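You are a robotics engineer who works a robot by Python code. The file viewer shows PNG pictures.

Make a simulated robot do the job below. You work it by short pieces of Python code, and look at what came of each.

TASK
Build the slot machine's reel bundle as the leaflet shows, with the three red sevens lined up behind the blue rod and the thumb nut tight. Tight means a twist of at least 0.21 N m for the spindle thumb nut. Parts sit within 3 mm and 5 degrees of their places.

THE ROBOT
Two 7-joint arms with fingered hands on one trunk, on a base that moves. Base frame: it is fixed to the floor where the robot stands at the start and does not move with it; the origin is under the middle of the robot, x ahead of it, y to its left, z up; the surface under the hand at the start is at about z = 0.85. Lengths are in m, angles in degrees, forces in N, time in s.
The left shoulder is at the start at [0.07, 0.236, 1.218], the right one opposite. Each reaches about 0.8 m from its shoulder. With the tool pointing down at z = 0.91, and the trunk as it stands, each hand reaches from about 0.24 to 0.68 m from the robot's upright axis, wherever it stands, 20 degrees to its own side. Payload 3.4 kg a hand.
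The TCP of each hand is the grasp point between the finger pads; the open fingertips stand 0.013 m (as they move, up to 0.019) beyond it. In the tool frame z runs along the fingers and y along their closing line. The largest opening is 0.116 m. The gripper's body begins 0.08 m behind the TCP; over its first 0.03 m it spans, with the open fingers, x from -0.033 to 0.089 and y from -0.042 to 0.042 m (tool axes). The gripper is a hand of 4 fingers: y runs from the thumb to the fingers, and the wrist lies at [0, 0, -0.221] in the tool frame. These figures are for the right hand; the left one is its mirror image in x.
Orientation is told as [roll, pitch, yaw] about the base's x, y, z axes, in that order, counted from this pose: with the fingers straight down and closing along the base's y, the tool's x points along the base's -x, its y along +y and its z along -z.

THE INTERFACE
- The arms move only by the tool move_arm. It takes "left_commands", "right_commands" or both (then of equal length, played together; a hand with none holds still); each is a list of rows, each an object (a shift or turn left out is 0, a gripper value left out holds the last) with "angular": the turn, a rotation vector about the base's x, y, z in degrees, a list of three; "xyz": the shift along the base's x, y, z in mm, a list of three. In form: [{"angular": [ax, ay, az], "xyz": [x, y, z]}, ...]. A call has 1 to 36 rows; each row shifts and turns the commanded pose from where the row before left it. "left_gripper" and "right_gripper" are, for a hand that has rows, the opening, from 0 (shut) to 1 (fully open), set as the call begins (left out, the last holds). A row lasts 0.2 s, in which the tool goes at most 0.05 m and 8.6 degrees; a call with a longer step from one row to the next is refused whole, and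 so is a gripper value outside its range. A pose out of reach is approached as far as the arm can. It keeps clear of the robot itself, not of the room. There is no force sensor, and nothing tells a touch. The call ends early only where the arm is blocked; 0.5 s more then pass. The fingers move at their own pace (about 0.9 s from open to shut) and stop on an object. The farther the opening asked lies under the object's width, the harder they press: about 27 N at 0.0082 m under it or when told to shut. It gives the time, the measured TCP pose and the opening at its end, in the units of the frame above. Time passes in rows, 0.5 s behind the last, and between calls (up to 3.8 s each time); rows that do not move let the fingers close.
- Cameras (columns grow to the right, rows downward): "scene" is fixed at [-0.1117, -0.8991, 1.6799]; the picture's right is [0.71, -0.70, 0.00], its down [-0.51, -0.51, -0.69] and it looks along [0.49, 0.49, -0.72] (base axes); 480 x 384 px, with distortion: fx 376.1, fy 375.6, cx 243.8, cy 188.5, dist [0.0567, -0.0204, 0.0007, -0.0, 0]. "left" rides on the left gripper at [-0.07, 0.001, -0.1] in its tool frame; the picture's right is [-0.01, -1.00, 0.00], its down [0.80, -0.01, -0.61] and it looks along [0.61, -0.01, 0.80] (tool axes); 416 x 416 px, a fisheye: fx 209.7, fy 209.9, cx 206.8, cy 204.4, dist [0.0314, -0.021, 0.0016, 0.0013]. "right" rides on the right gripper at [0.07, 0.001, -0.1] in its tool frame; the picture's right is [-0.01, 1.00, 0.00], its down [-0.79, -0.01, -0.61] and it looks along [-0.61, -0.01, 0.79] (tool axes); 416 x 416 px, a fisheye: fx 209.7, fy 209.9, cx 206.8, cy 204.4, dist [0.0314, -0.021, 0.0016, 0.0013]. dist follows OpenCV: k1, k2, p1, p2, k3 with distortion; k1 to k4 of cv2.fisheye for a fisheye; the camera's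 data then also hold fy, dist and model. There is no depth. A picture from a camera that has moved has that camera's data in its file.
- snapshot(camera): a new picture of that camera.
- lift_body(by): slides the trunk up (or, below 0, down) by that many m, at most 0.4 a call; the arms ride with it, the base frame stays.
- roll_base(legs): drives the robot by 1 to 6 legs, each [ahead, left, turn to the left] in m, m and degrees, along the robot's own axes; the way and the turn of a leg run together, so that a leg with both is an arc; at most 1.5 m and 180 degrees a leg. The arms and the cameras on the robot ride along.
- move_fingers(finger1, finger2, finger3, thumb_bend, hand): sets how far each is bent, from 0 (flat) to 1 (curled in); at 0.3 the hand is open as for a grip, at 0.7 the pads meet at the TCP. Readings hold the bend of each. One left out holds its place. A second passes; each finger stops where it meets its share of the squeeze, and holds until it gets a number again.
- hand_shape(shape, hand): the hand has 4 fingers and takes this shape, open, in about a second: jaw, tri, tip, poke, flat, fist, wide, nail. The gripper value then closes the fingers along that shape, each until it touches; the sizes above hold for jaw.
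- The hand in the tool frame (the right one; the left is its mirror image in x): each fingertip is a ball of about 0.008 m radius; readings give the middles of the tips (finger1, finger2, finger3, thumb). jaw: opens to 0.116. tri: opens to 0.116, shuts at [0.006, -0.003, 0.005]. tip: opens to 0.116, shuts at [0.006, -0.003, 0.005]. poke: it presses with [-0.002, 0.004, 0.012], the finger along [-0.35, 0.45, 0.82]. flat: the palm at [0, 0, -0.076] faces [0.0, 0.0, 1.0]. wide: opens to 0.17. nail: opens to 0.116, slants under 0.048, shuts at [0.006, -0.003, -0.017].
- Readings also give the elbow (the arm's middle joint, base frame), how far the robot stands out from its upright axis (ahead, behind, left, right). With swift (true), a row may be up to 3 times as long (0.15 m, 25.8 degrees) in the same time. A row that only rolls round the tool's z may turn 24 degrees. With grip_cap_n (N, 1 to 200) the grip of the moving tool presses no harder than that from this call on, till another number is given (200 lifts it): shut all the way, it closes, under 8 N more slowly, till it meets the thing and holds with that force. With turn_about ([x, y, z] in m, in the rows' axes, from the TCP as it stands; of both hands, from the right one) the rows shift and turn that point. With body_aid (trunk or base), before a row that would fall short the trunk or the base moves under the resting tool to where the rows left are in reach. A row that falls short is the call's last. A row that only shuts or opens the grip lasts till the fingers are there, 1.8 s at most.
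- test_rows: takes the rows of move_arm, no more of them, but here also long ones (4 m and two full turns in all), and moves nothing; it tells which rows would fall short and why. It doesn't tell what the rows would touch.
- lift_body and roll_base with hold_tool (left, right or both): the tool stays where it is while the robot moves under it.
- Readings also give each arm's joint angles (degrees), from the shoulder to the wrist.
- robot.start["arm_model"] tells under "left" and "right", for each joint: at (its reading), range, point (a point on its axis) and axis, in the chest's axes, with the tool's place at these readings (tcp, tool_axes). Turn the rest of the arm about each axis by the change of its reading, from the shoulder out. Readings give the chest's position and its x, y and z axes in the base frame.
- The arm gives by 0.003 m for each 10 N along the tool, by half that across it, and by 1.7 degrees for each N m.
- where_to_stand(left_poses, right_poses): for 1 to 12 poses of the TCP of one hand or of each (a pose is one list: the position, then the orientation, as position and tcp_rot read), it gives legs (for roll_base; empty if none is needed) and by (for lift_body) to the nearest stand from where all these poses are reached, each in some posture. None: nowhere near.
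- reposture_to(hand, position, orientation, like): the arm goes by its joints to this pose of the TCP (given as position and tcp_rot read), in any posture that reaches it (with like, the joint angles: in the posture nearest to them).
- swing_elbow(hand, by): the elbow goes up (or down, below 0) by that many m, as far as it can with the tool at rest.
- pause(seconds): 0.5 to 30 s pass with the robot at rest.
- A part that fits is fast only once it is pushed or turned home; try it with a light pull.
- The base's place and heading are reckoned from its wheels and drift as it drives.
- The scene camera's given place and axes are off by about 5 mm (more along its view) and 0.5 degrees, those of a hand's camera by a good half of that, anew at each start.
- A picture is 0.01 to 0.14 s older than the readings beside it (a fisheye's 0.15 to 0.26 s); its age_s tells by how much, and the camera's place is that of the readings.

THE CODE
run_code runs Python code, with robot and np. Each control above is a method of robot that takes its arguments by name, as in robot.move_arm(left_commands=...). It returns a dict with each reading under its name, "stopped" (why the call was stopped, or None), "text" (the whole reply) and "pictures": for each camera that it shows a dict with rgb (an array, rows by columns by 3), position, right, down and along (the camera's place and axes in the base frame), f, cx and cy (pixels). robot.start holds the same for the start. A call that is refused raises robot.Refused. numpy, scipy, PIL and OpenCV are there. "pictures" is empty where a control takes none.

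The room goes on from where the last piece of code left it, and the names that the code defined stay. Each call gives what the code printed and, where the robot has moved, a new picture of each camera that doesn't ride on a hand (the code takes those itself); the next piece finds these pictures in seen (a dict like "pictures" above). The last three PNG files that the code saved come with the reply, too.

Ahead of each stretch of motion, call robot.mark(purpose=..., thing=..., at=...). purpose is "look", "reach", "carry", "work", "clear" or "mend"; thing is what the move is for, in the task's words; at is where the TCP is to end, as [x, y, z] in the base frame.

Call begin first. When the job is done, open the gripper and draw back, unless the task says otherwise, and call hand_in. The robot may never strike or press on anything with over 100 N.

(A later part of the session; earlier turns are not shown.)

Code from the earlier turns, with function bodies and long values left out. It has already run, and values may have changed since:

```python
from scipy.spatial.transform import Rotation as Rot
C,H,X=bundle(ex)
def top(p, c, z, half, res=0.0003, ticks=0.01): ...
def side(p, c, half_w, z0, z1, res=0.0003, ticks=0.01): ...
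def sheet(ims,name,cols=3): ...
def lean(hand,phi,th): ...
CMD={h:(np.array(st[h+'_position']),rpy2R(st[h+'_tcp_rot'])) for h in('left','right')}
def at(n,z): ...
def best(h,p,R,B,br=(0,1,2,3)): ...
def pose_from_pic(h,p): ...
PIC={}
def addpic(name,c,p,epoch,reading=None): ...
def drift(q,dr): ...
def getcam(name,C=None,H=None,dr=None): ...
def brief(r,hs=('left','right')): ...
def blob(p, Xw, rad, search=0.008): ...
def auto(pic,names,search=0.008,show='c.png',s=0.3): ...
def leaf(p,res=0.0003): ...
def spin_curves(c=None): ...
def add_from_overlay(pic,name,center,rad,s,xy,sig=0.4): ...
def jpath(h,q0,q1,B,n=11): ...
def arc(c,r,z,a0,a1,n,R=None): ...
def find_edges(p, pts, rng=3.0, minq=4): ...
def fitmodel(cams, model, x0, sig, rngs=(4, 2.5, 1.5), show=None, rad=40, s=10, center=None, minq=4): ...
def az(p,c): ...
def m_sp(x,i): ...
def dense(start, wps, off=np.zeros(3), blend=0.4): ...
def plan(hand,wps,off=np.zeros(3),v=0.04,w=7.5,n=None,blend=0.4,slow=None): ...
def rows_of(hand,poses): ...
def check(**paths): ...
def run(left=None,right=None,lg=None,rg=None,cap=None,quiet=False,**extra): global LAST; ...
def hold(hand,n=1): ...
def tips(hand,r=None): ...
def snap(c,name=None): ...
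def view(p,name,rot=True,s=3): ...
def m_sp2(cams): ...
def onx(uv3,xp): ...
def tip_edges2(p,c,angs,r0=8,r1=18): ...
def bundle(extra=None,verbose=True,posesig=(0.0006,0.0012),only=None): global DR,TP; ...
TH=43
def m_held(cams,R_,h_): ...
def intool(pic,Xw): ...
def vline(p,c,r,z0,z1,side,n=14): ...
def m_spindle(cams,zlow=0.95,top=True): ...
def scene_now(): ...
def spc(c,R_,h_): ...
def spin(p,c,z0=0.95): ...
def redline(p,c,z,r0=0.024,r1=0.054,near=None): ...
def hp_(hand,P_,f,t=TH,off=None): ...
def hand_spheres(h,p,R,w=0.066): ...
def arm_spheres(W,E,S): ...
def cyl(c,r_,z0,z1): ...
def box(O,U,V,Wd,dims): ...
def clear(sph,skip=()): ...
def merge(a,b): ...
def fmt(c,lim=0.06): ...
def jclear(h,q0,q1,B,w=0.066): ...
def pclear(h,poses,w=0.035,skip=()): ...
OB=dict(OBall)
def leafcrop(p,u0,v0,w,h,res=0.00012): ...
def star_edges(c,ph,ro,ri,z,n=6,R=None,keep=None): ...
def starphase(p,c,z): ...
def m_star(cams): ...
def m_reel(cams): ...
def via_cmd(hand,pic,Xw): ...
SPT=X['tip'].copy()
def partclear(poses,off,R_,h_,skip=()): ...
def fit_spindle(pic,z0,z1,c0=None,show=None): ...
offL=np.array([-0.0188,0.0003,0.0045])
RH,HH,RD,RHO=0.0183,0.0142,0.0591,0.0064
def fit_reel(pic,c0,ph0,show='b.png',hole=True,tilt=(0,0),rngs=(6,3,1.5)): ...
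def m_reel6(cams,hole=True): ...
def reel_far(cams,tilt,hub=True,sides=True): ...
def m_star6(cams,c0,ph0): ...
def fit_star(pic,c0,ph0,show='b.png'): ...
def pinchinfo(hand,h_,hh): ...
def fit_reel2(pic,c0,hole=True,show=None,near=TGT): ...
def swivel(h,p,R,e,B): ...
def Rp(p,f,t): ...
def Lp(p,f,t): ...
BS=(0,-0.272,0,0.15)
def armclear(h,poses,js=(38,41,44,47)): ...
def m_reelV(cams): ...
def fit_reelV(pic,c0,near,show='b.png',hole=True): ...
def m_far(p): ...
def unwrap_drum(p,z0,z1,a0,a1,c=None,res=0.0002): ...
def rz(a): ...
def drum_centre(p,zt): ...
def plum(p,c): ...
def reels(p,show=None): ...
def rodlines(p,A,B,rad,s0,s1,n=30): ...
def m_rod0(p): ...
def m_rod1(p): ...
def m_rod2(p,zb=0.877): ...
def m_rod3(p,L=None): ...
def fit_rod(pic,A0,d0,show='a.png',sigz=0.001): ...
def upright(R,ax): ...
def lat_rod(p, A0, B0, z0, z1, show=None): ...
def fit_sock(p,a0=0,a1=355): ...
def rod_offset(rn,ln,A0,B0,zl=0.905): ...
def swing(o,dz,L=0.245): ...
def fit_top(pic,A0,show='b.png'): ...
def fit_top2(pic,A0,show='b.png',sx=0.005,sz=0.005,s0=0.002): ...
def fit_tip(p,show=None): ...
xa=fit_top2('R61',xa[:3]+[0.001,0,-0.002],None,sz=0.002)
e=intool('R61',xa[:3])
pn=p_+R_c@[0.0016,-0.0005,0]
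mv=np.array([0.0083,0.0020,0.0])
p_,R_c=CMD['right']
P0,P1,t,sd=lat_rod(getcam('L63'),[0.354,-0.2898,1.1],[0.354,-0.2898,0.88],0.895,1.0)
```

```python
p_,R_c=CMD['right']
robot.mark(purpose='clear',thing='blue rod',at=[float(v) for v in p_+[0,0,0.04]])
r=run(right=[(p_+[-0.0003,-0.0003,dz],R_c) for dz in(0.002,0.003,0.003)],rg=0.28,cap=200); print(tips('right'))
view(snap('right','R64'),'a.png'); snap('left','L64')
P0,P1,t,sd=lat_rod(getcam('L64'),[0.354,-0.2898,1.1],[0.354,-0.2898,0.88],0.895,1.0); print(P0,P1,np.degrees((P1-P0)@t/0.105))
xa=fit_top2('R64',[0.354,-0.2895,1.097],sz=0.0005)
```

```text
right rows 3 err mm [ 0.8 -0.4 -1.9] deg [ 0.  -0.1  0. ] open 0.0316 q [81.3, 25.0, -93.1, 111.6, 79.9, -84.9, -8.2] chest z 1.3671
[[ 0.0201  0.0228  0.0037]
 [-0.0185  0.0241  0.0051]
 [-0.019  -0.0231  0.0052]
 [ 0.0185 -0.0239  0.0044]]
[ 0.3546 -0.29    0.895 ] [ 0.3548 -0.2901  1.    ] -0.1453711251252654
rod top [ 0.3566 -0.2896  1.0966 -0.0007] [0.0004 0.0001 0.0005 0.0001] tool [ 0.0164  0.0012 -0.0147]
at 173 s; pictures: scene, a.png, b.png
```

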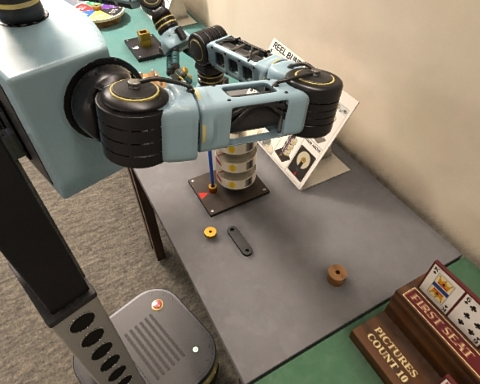

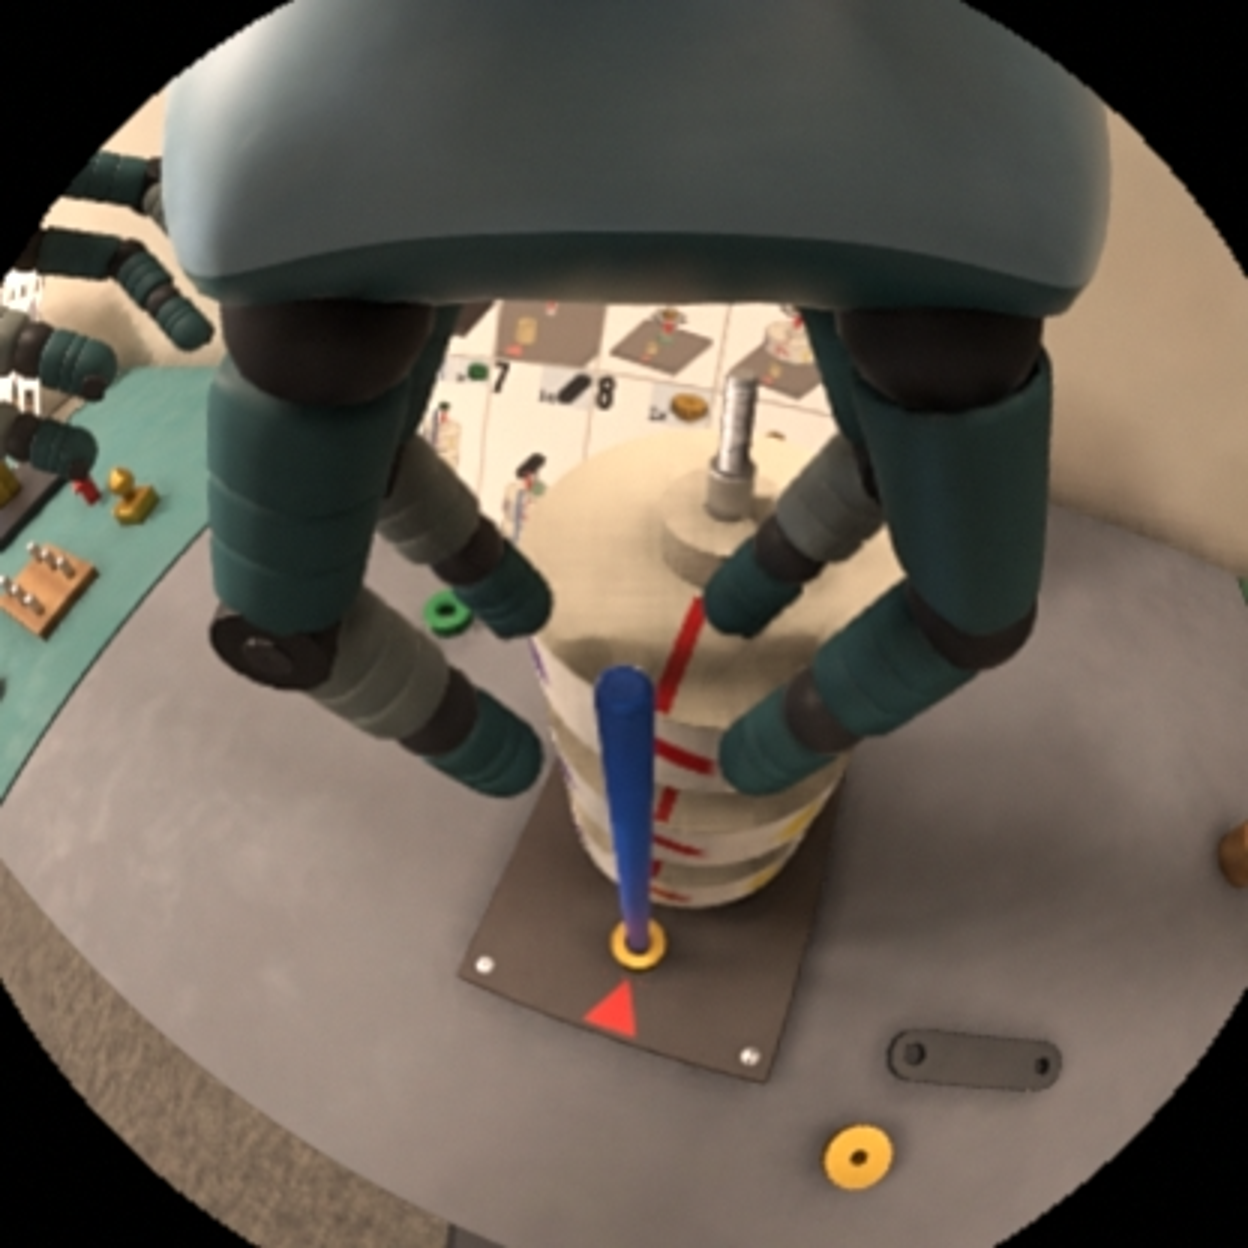

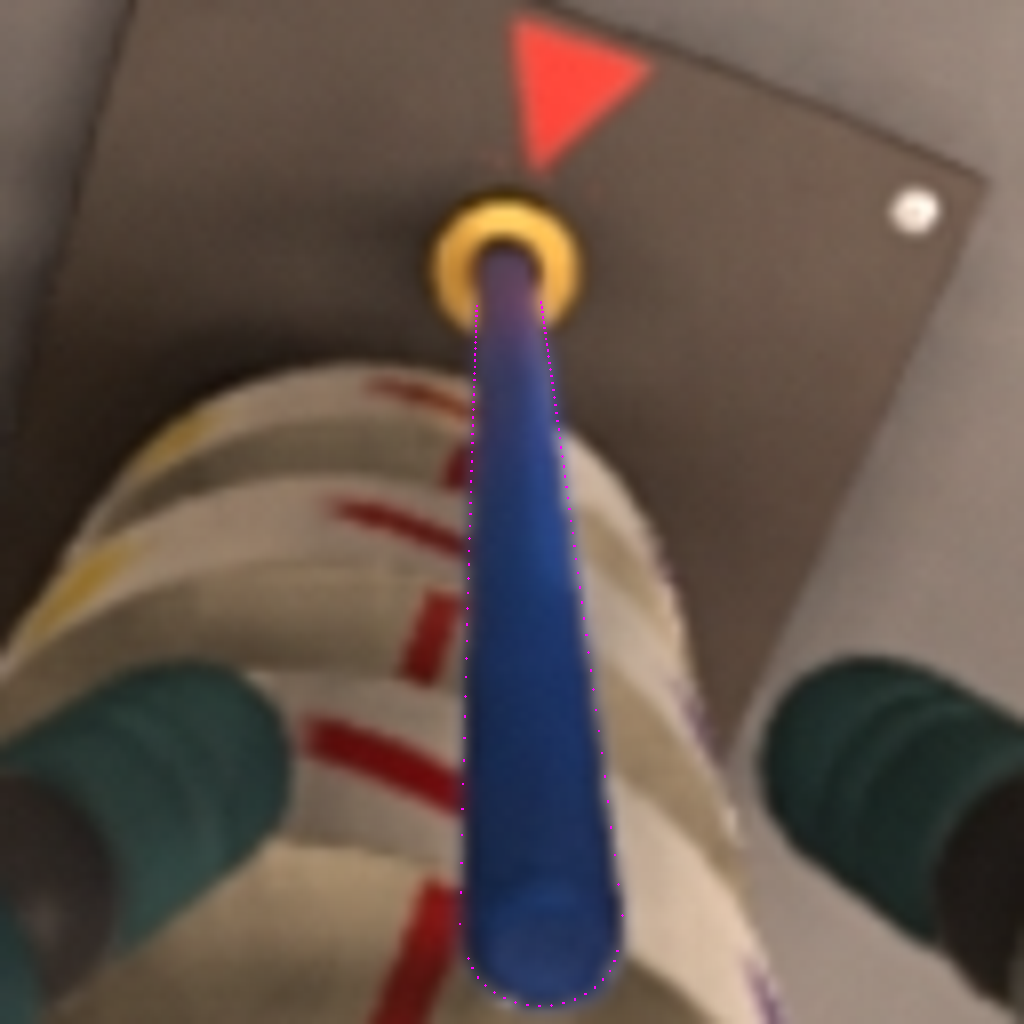

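```python
lc=(X['link1']+X['link2'])/2
sheet([top(getcam(n),lc,0.856,0.065,0.00022) for n in('R64','R50','R54')]+[top(getcam(n),X['nut'],0.8635,0.03,0.0001) for n in('R64','R54','R53')],'a.png',3)
print([k for k in PIC if k[0]=='R'])
```

```text
['R0', 'R1', 'R5', 'R9', 'R10', 'R11', 'R12', 'R13', 'R15', 'R27', 'R28', 'R29', 'R30', 'R31', 'R32', 'R33', 'R34', 'R35', 'R36', 'R37', 'R38', 'R39', 'R40', 'R41', 'R42', 'R43', 'R44', 'R45', 'R46', 'R47', 'R48', 'R49', 'R50', 'R51', 'R52', 'R53', 'R54', 'R55', 'R56', 'R57', 'R58', 'R59', 'R60', 'R61', 'R62', 'R63', 'R64']
at 173 s; pictures: a.png
```

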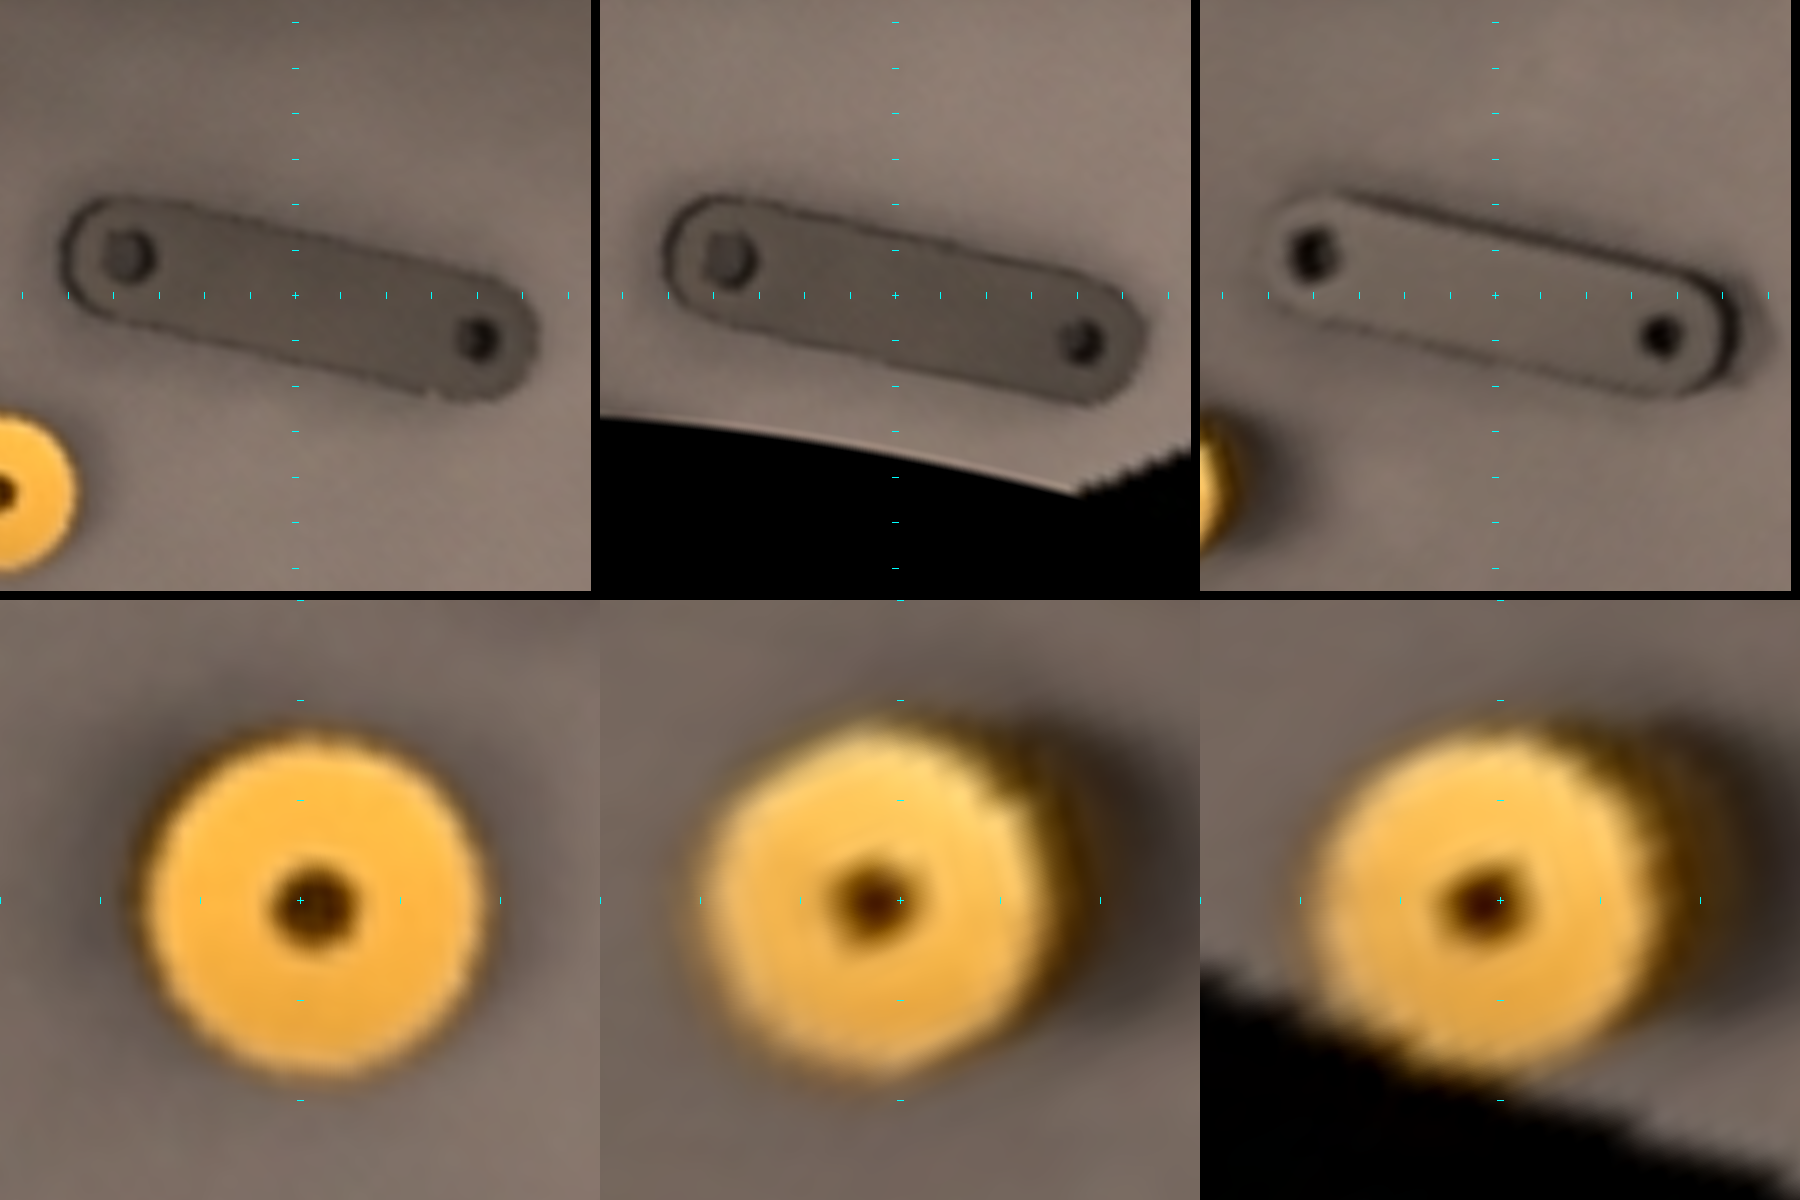

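```python
OB['rod']=cyl([0.3545,-0.2898],0.005,0.86,1.097)
lc=(X['link1']+X['link2'])/2; PHL=np.degrees(np.arctan2(*(X['link2']-X['link1'])[1::-1])); print(lc,PHL,np.linalg.norm(X['link2']-X['link1']))
c0=CMD['right'][0]
psR=plan('right',[(c0+[0,0,0.06],CMD['right'][1],0.3),Rp([0.325,-0.42,1.10],150,0),Rp([lc[0],lc[1],0.97],95,0),Rp([lc[0],lc[1],0.905],PHL,0)],v=0.045,w=8,slow=((0.01,0.015),(0,0.02)))
print(len(psR),pclear('right',psR,0.025))
moreR=[Rp([lc[0],lc[1],0.86],PHL,0),Rp([lc[0],lc[1],0.95],PHL,0),Rp([0.33,-0.43,1.10],120,0),Rp([0.392,-0.30,1.14],165,0),Rp([0.392,-0.30,1.09],165,0)]
PHG=150
psL=plan('left',[([0.50,-0.11,1.0],lean('left',125,TH)),(at('g1',0.90),lean('left',PHG,TH))],offL,v=0.045,slow=((0.0,0.02),(0,0.02)),n=len(psR)-3)
moreL=[hp_('left',at('g1',0.858),PHG),hp_('left',at('g1',0.92),PHG),hp_('left',[0.50,-0.19,1.09],130),hp_('left',at('tip',1.135),115),hp_('left',at('tip',1.08),115)]
print(len(psL),pclear('left',psL+moreL[:3],0.037)); print(pclear('left',moreL[3:],0.03))
print(check(right=psR+moreR)); print(check(left=psL+moreL)); print(check(left=psL,right=psR))
```

```text
[ 0.29   -0.4693  0.8567] 76.88671188473342 0.07809169554042504
18 rod 11 (tip), hub 13 (tip), stack 19 (tip), spindle 20 (finger), table 42 (tip)
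15 table 0 (tip), leaflet 38 (tip), stack 48 (tip)
hub 5 (tip), rod 9 (finger), stack 13 (tip), spindle 15 (tip)
every row is in reach
left hand would fall short: row 19 (row 19: the arm would meet the other arm; short by 0.011 m and 1.0 degrees; another posture of the arm reaches the last pose; with body_aid the robot looks for a place from which the rows are in reach)
left fingertips at the last pose, as now bent (base frame): [[0.395, -0.326, 1.079], [0.407, -0.351, 1.105], [0.474, -0.32, 1.105], [0.463, -0.295, 1.08]]
every row is in reach
at 173 s; pictures: scene
```

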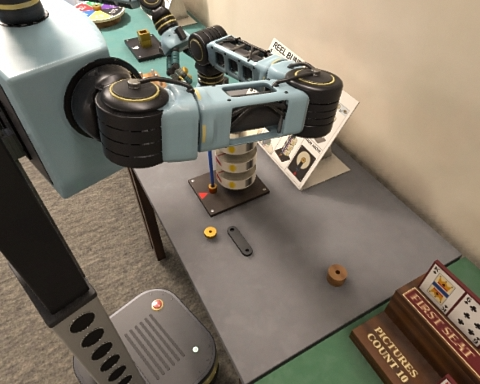

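```python
for f in(60,75,90,105,120,135,150,165):
    P_=[hp_('left',at('tip',z),f) for z in(1.13,1.10,1.081)]
    print(f,pclear('left',P_,0.031,('table',)),'|',int(best('left',*P_[-1],BS,(0,))[0]),int(best('left',*P_[0],BS,(0,))[0]))
```

```text
60 hub 7 (tip), stack 14 (tip), spindle 16 (tip), rod 29 (finger) | 14 19
75 hub 7 (tip), stack 14 (tip), spindle 16 (tip), rod 23 (finger) | 30 35
90 hub 7 (tip), rod 14 (finger), stack 14 (tip), spindle 16 (tip) | 39 36
105 hub 7 (tip), rod 8 (finger), stack 14 (tip), spindle 16 (tip) | 31 28
120 hub 7 (tip), rod 13 (finger), stack 14 (tip), spindle 16 (tip) | 25 22
135 hub 7 (tip), stack 14 (tip), spindle 16 (tip), rod 25 (finger) | 22 19
150 hub 7 (tip), stack 14 (tip), spindle 15 (tip), rod 16 (camera) | 22 19
165 hub 7 (tip), rod 10 (camera), stack 14 (tip), spindle 15 (tip) | 25 22
at 173 s; pictures: none, as the robot has not moved
```

```python
robot.mark(purpose='reach',thing='second green spacer',at=[float(v) for v in hp_('left',at('g1',0.859),PHG)[0]])
r=run(left=psL,right=psR,lg=0.44); print(tips('left'),r['right_elbow'])
view(snap('left','L65'),'a.png'); view(snap('right','R65'),'c.png'); L65=getcam('L65')
def m_spc(cams):
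    def f(x,i):
        c=x[:3]; a=az(cams[i],c); Rt=Rot.from_rotvec([x[3],x[4],0]).as_matrix()
        return [arc(c,0.0172,-0.0005,a-75,a+75,30,Rt),arc(c,0.0168,0,a+110,a+250,28,Rt),arc(c,0.0172,-0.0115,a-70,a+70,25,Rt)]
    return f
def fit_spc(pic,c0,show='b.png',st=0.05):
    p=getcam(pic); x,sd,ims=fitmodel([p],m_held([p],0.0172,0.012),list(c0)+[0,0],[.005,.005,.003,st,st],rngs=(5,3,1.5),rad=44,s=10,show=show)
    print('spacer',x[:3],'tilt',np.round(np.degrees(x[3:5]),1),sd[:3],'tool',intool(pic,x[:3])); return x
xg=fit_spc('L65',at('g1',0.8615),st=0.005); cG=via_cmd('left','L65',xg[:3]); print(cG)
```

```text
left rows 18 err mm [-1.1  0.4 -0.1] deg [ 0.1  0.2 -0. ] open 0.0513 q [49.9, 39.4, -87.3, 82.7, 29.0, -26.5, -46.9] chest z 1.3688
right rows 18 err mm [-1.2 -1.4 -1.1] deg [-0.1  0.1 -0.1] open 0.0325 q [53.8, 58.6, -102.9, 122.5, 47.2, -66.4, 88.6] chest z 1.3688
[[-0.0189  0.0346  0.0048]
 [ 0.019   0.0339  0.0054]
 [ 0.0192 -0.0333  0.0047]
 [-0.0176 -0.0333  0.0048]] [0.1955, -0.7268, 1.2655]
spacer [ 0.5643 -0.1427  0.861 ] tilt [ 0.  -0.1] [0.0002 0.0001 0.0002] tool [-0.0438  0.0006  0.034 ]
[ 0.5645 -0.1432  0.8614]
at 178 s; pictures: scene, a.png, c.png, b.png
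```

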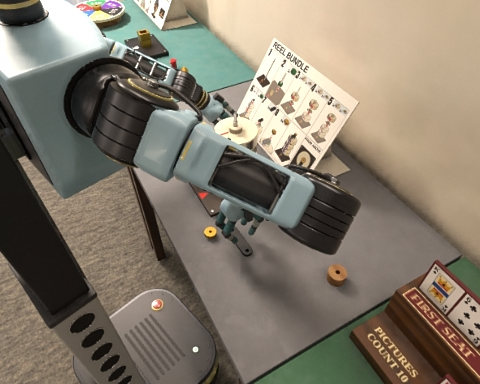

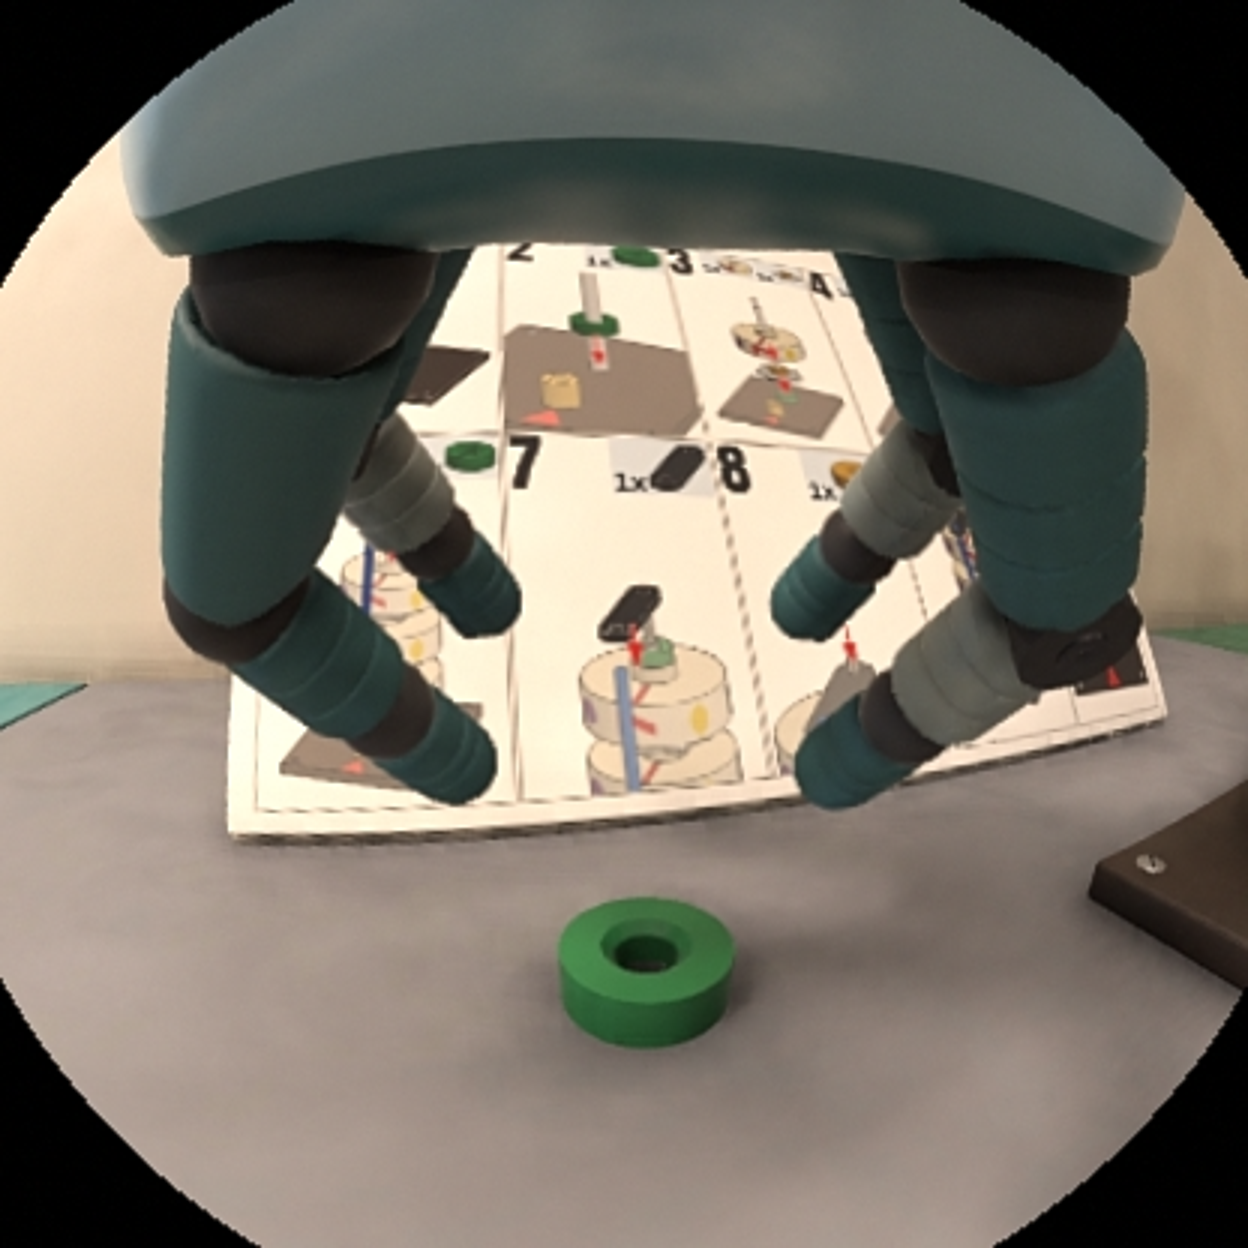

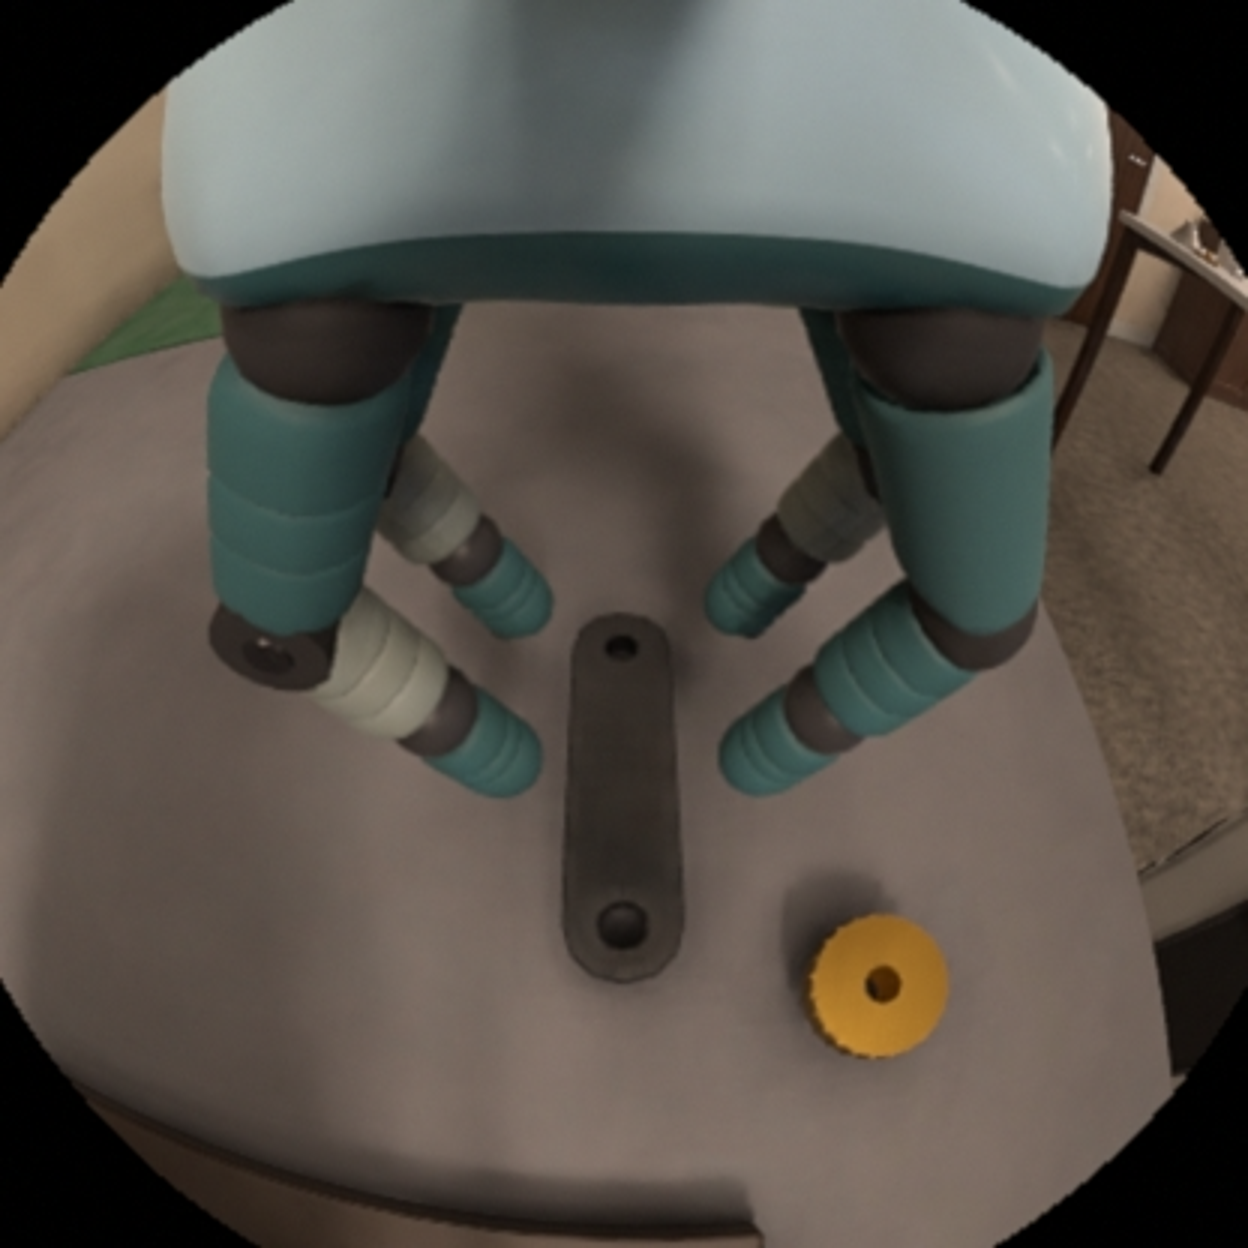

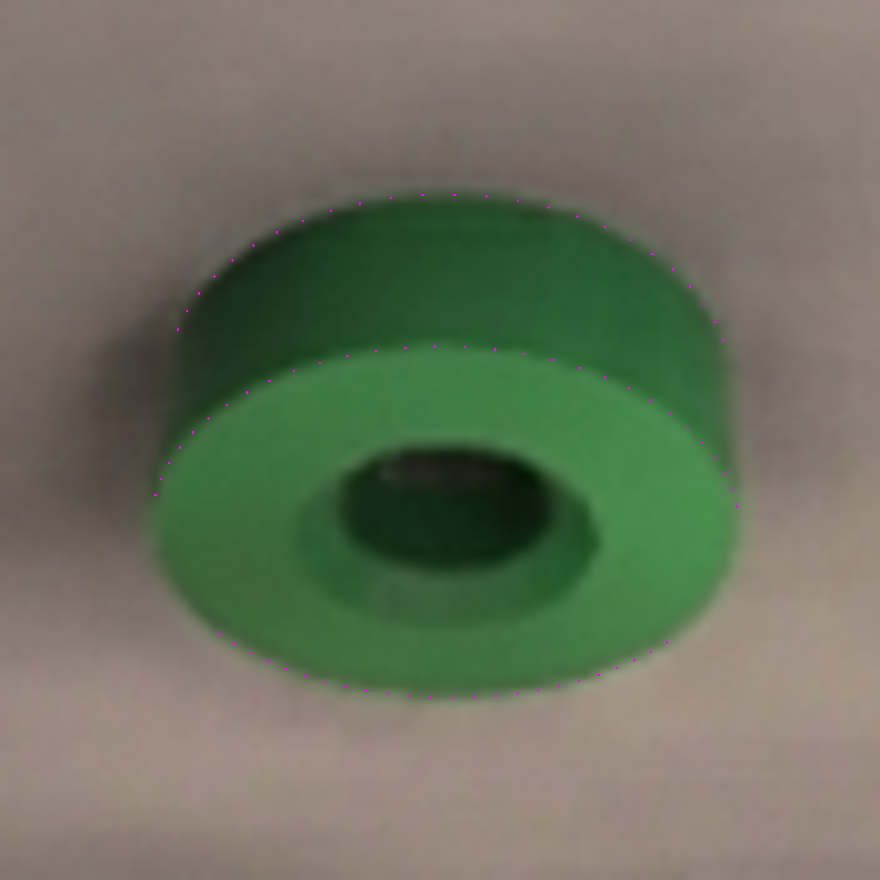

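```python
RP=CMD['left'][1]
ps=plan('left',[(cG+[0,0,-0.0015],RP)],offL,v=0.014,slow=((0,0.014),(0.005,0.007)))
r=run(left=ps); snap('left','L66'); xg=fit_spc('L66',cG,None,st=0.005)
h_=intool('L66',xg[:3]); pinchinfo('left',h_,0.012)
p_,R_c=CMD['left']; tm=(tips('left')[0]+tips('left')[3])/2
d=R_c@(h_-tm); d[2]=d[2]-0.0021; print('adjust mm',d*1000)
if np.linalg.norm(d)<0.004:
    r=run(left=[(p_+d,R_c)]*5,lg=0.18,cap=14); print(tips('left'))
    view(snap('left','L67'),'a.png'); xg=fit_spc('L67',xg[:3]); heldL=intool('L67',xg[:3]); pinchinfo('left',heldL,0.012)
```

```text
left rows 5 err mm [0.3 0.5 0.7] deg [-0.   0.   0.1] open 0.0513 q [46.6, 34.3, -87.2, 72.9, 26.6, -21.0, -46.9] chest z 1.3688
spacer [ 0.5636 -0.1419  0.8596] tilt [-0.   0.1] [0.0002 0.0001 0.0001] tool [-0.0197  0.0003  0.0038]
tip above mm 11.8 beyond centre 1.3 side 34.3
tip above mm 12.7 beyond centre 2.3 side -33.6
adjust mm [-1.3804  1.167  -2.3324]
left rows 5 err mm [-1.4 -2.4  1.2] deg [-0.2  0.2  0.1] open 0.0224 q [46.5, 34.3, -87.3, 72.9, 26.8, -20.8, -46.8] chest z 1.3689
[[-0.0189  0.0267  0.004 ]
 [ 0.0189  0.0063  0.0001]
 [ 0.0198 -0.0062 -0.0006]
 [-0.018  -0.0181  0.0041]]
spacer [ 0.5594 -0.1458  0.8607] tilt [-0.1  0.2] [0.0002 0.0002 0.0001] tool [-0.0181  0.0044  0.0019]
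tip above mm 9.9 beyond centre 0.8 side 22.3
tip above mm 10.5 beyond centre 1.6 side -22.5
at 181 s; pictures: scene, a.png, b.png
```

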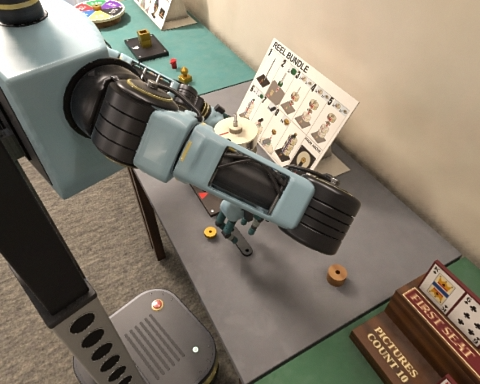

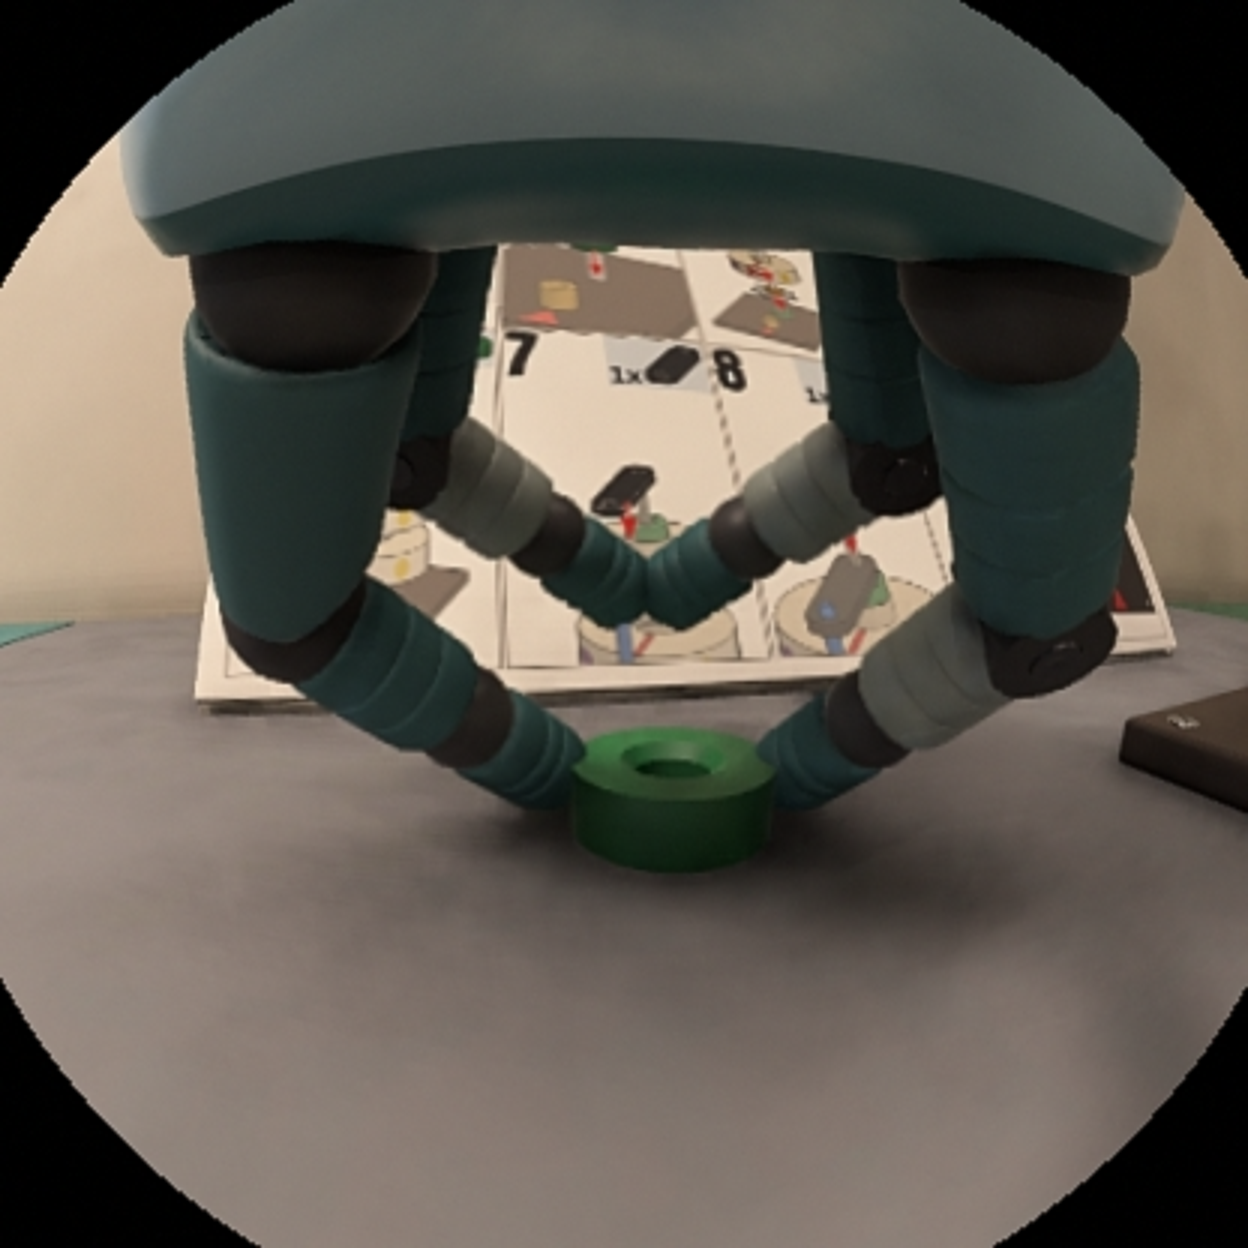

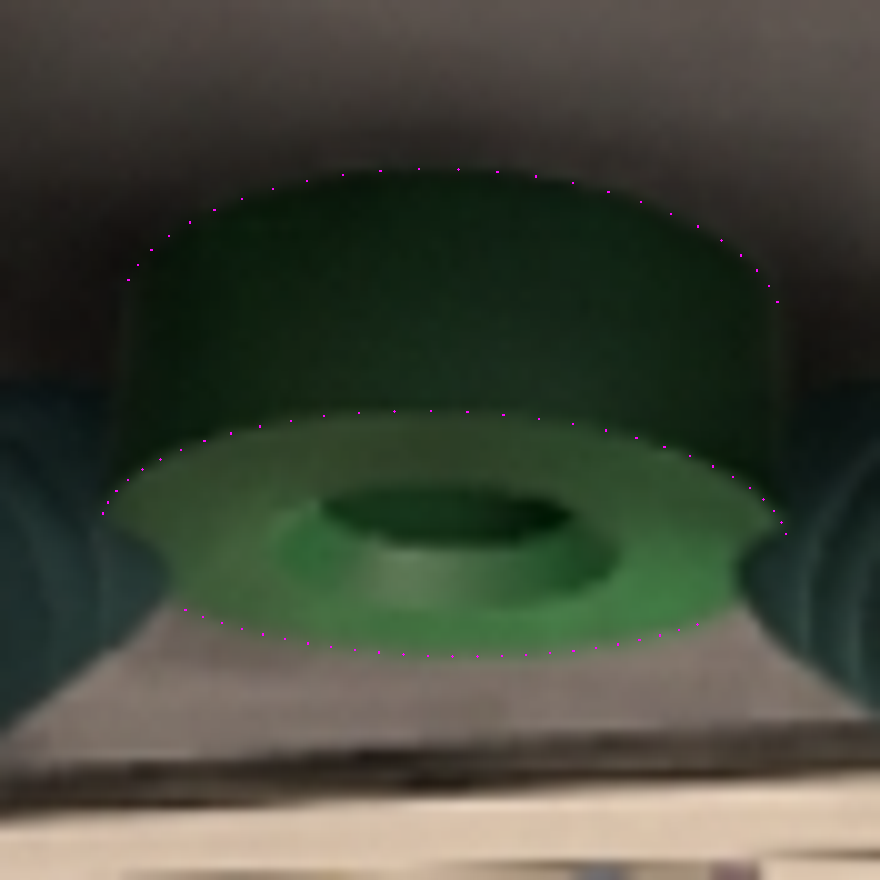

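```python
RS=lean('left',137,TH); c0=CMD['left'][0]+CMD['left'][1]@heldL
aim=np.array([0.4300,-0.3100])
ps=plan('left',[(c0+[-0.003,0,0.05],RP),([0.515,-0.18,1.07],lean('left',143,TH)),([0.46,-0.26,1.155],RS),([aim[0],aim[1],1.111+0.012+0.013],RS)],heldL,v=0.045,slow=((0.008,0.008),(0.0,0.010)))
print(pclear('left',ps,0.025)); print(partclear(ps,heldL,0.0172,0.012))
down=[([aim[0],aim[1],z]-RS@heldL,RS) for z in np.linspace(1.12,1.083,3)]
t=check(left=ps+down); print(len(ps),t)
if 'every row' in t:
    robot.mark(purpose='carry',thing='second green spacer',at=[float(v) for v in down[-1][0]])
    r=run(left=ps); print(tips('left'))
    view(snap('left','L68'),'a.png')
    xg=fit_spc('L68',CMD['left'][0]+CMD['left'][1]@heldL); sx,t=fit_spindle('L68',1.074,1.083)
    print('lateral spacer-spindle mm',(xg[:2]-sx[:2])@t*1000,t)
    Sx=scene_now(); side(Sx,SPT,0.06,1.04,1.18,0.00015).save('c.png')
```

```text
table 3 (tip), spindle 16 (tip), leaflet 43 (tip), stack 49 (tip), hub 53 (tip)
table 2 (part), spindle 11 (part), hub 52 (part), stack 54 (part), leaflet 55 (part)
14 every row is in reach
left rows 14 err mm [-0.   0.  -0.1] deg [0.1 0.  0.1] open 0.0231 q [70.9, 33.4, -84.0, 124.9, 41.1, -66.9, -37.2] chest z 1.3698
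[[-0.0195  0.0251  0.0054]
 [ 0.019   0.0119  0.0025]
 [ 0.0192 -0.0113  0.002 ]
 [-0.0181 -0.0189  0.0043]]
spacer [ 0.4319 -0.3099  1.1352] tilt [-0.   0.3] [0.0002 0.0002 0.0001] tool [-0.0178  0.0031  0.0034]
L68 spindle [ 0.4299 -0.3105  0.006 ] az 133
lateral spacer-spindle mm -1.936519207912536 [-0.7362 -0.6768]
Traceback (most recent call last):
  File "code137", line 13, in <module>
    Sx=scene_now(); side(Sx,SPT,0.06,1.04,1.18,0.00015).save('c.png')
  File "code34", line 3, in scene_now
    q=dict(getcam('S0')); q['rgb']=robot.snapshot(camera='scene')['pictures']['scene']['rgb']; return q
           ~~~~~~^^^^^^
  File "code16", line 31, in getcam
    if k['cam']=='scene': q=corr(P0['scene'],C['scene']); q['rgb']=k['rgb']
                                 ~~^^^^^^^^^
IndexError: only integers, slices (`:`), ellipsis (`...`), numpy.newaxis (`None`) and integer or boolean arrays are valid indices
at 184 s; pictures: scene, a.png, b.png
```

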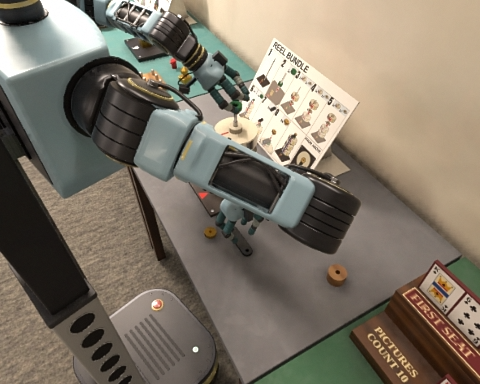

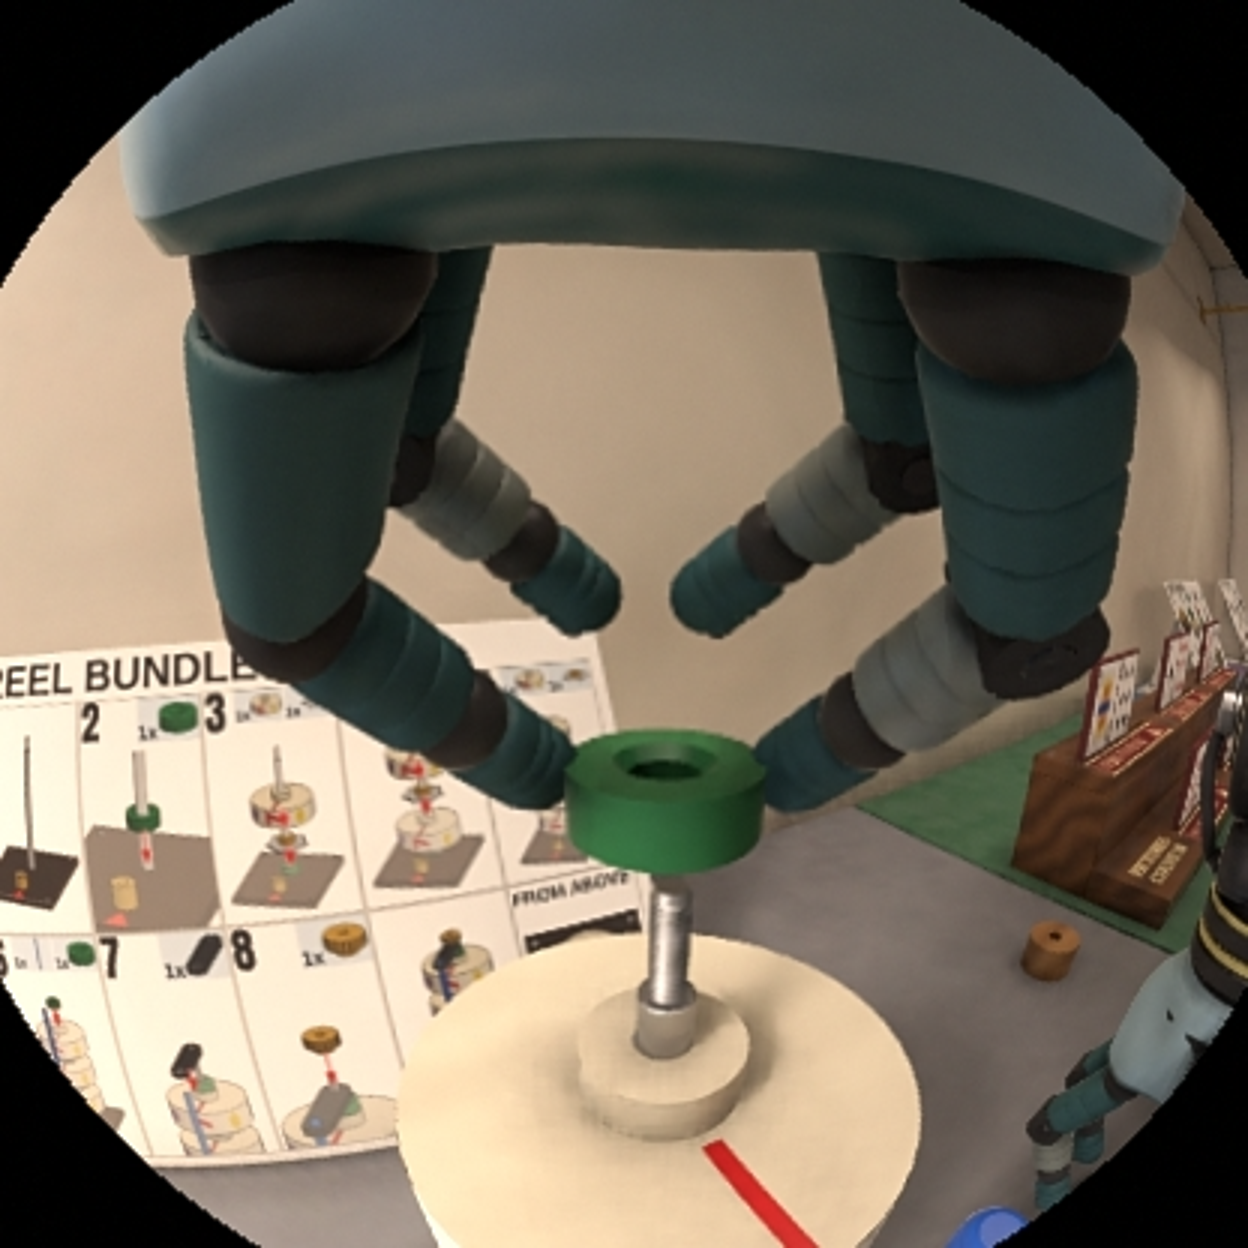

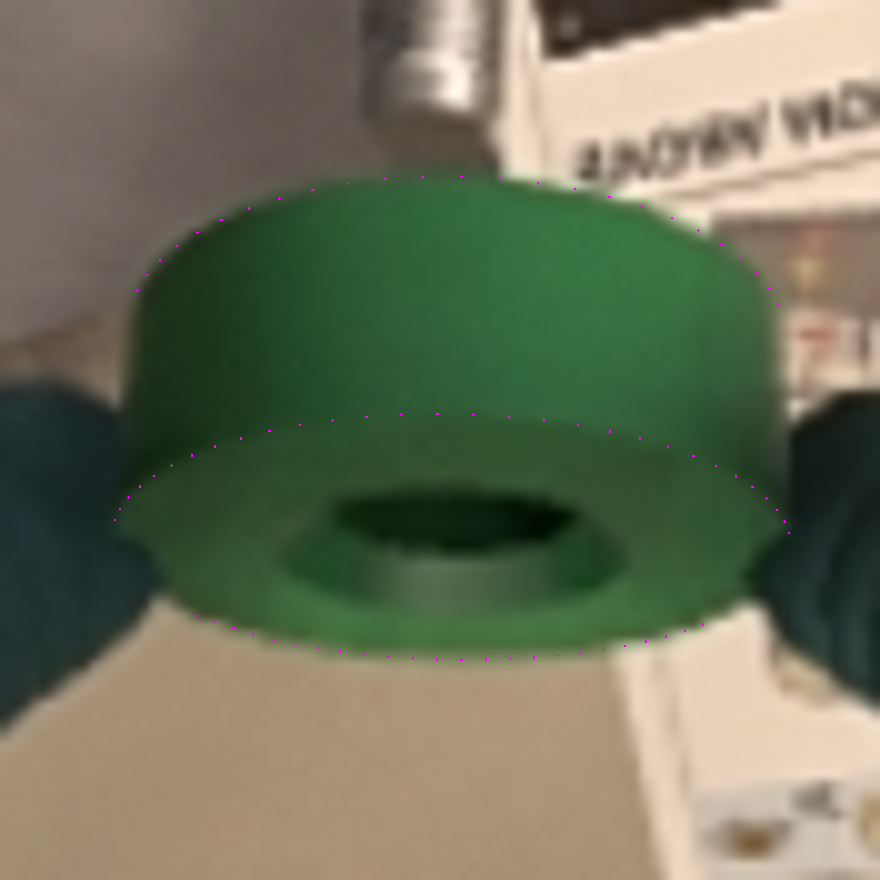

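```python
P0={'scene':robot.snapshot(camera='scene')['pictures']['scene']}
print({k:v for k,v in P0['scene'].items() if k!='rgb'})
Sx=scene_now(); side(Sx,SPT,0.06,1.04,1.18,0.00015).save('c.png')
L68=getcam('L68')
f=lambda x,i:[arc([x[0],x[1],0],RH,x[2],0,355,50),arc([x[0],x[1],0],RH,x[2]-HH,az(L68,x)-70,az(L68,x)+70,20),arc([x[0],x[1],0],RD,x[2]-HH,az(L68,x)+60,az(L68,x)+300,60)]
xh,sd,ims=fitmodel([L68],f,[0.43,-0.3105,1.0715],[.003,.003,.002],rngs=(4,2.5,1.5),rad=100,s=4,show='b.png',minq=2); print('top reel hub',xh,sd,'spacer',xg[:3]); print(redline(L68,xh,xh[2]-HH,0.028,0.05,near=165))
```

```text
{'position': array([-0.1117, -0.8991,  1.6799]), 'right': array([ 0.7104, -0.7038,  0.    ]), 'down': array([-0.5092, -0.5141, -0.6902]), 'along': array([ 0.4858,  0.4904, -0.7236]), 'f': 376.1, 'cx': 243.8, 'cy': 188.5, 'fy': 375.6, 'dist': array([ 0.0567, -0.0204,  0.0007, -0.    ,  0.    ]), 'model': 'radial', 'age_s': 0.101}
top reel hub [ 0.4307 -0.3109  1.0696] [0.0001 0.0001 0.0001] spacer [ 0.4319 -0.3099  1.1352]
(np.float64(163.95913024417652), np.float64(163.884294093772))
at 184 s; pictures: c.png, b.png
```

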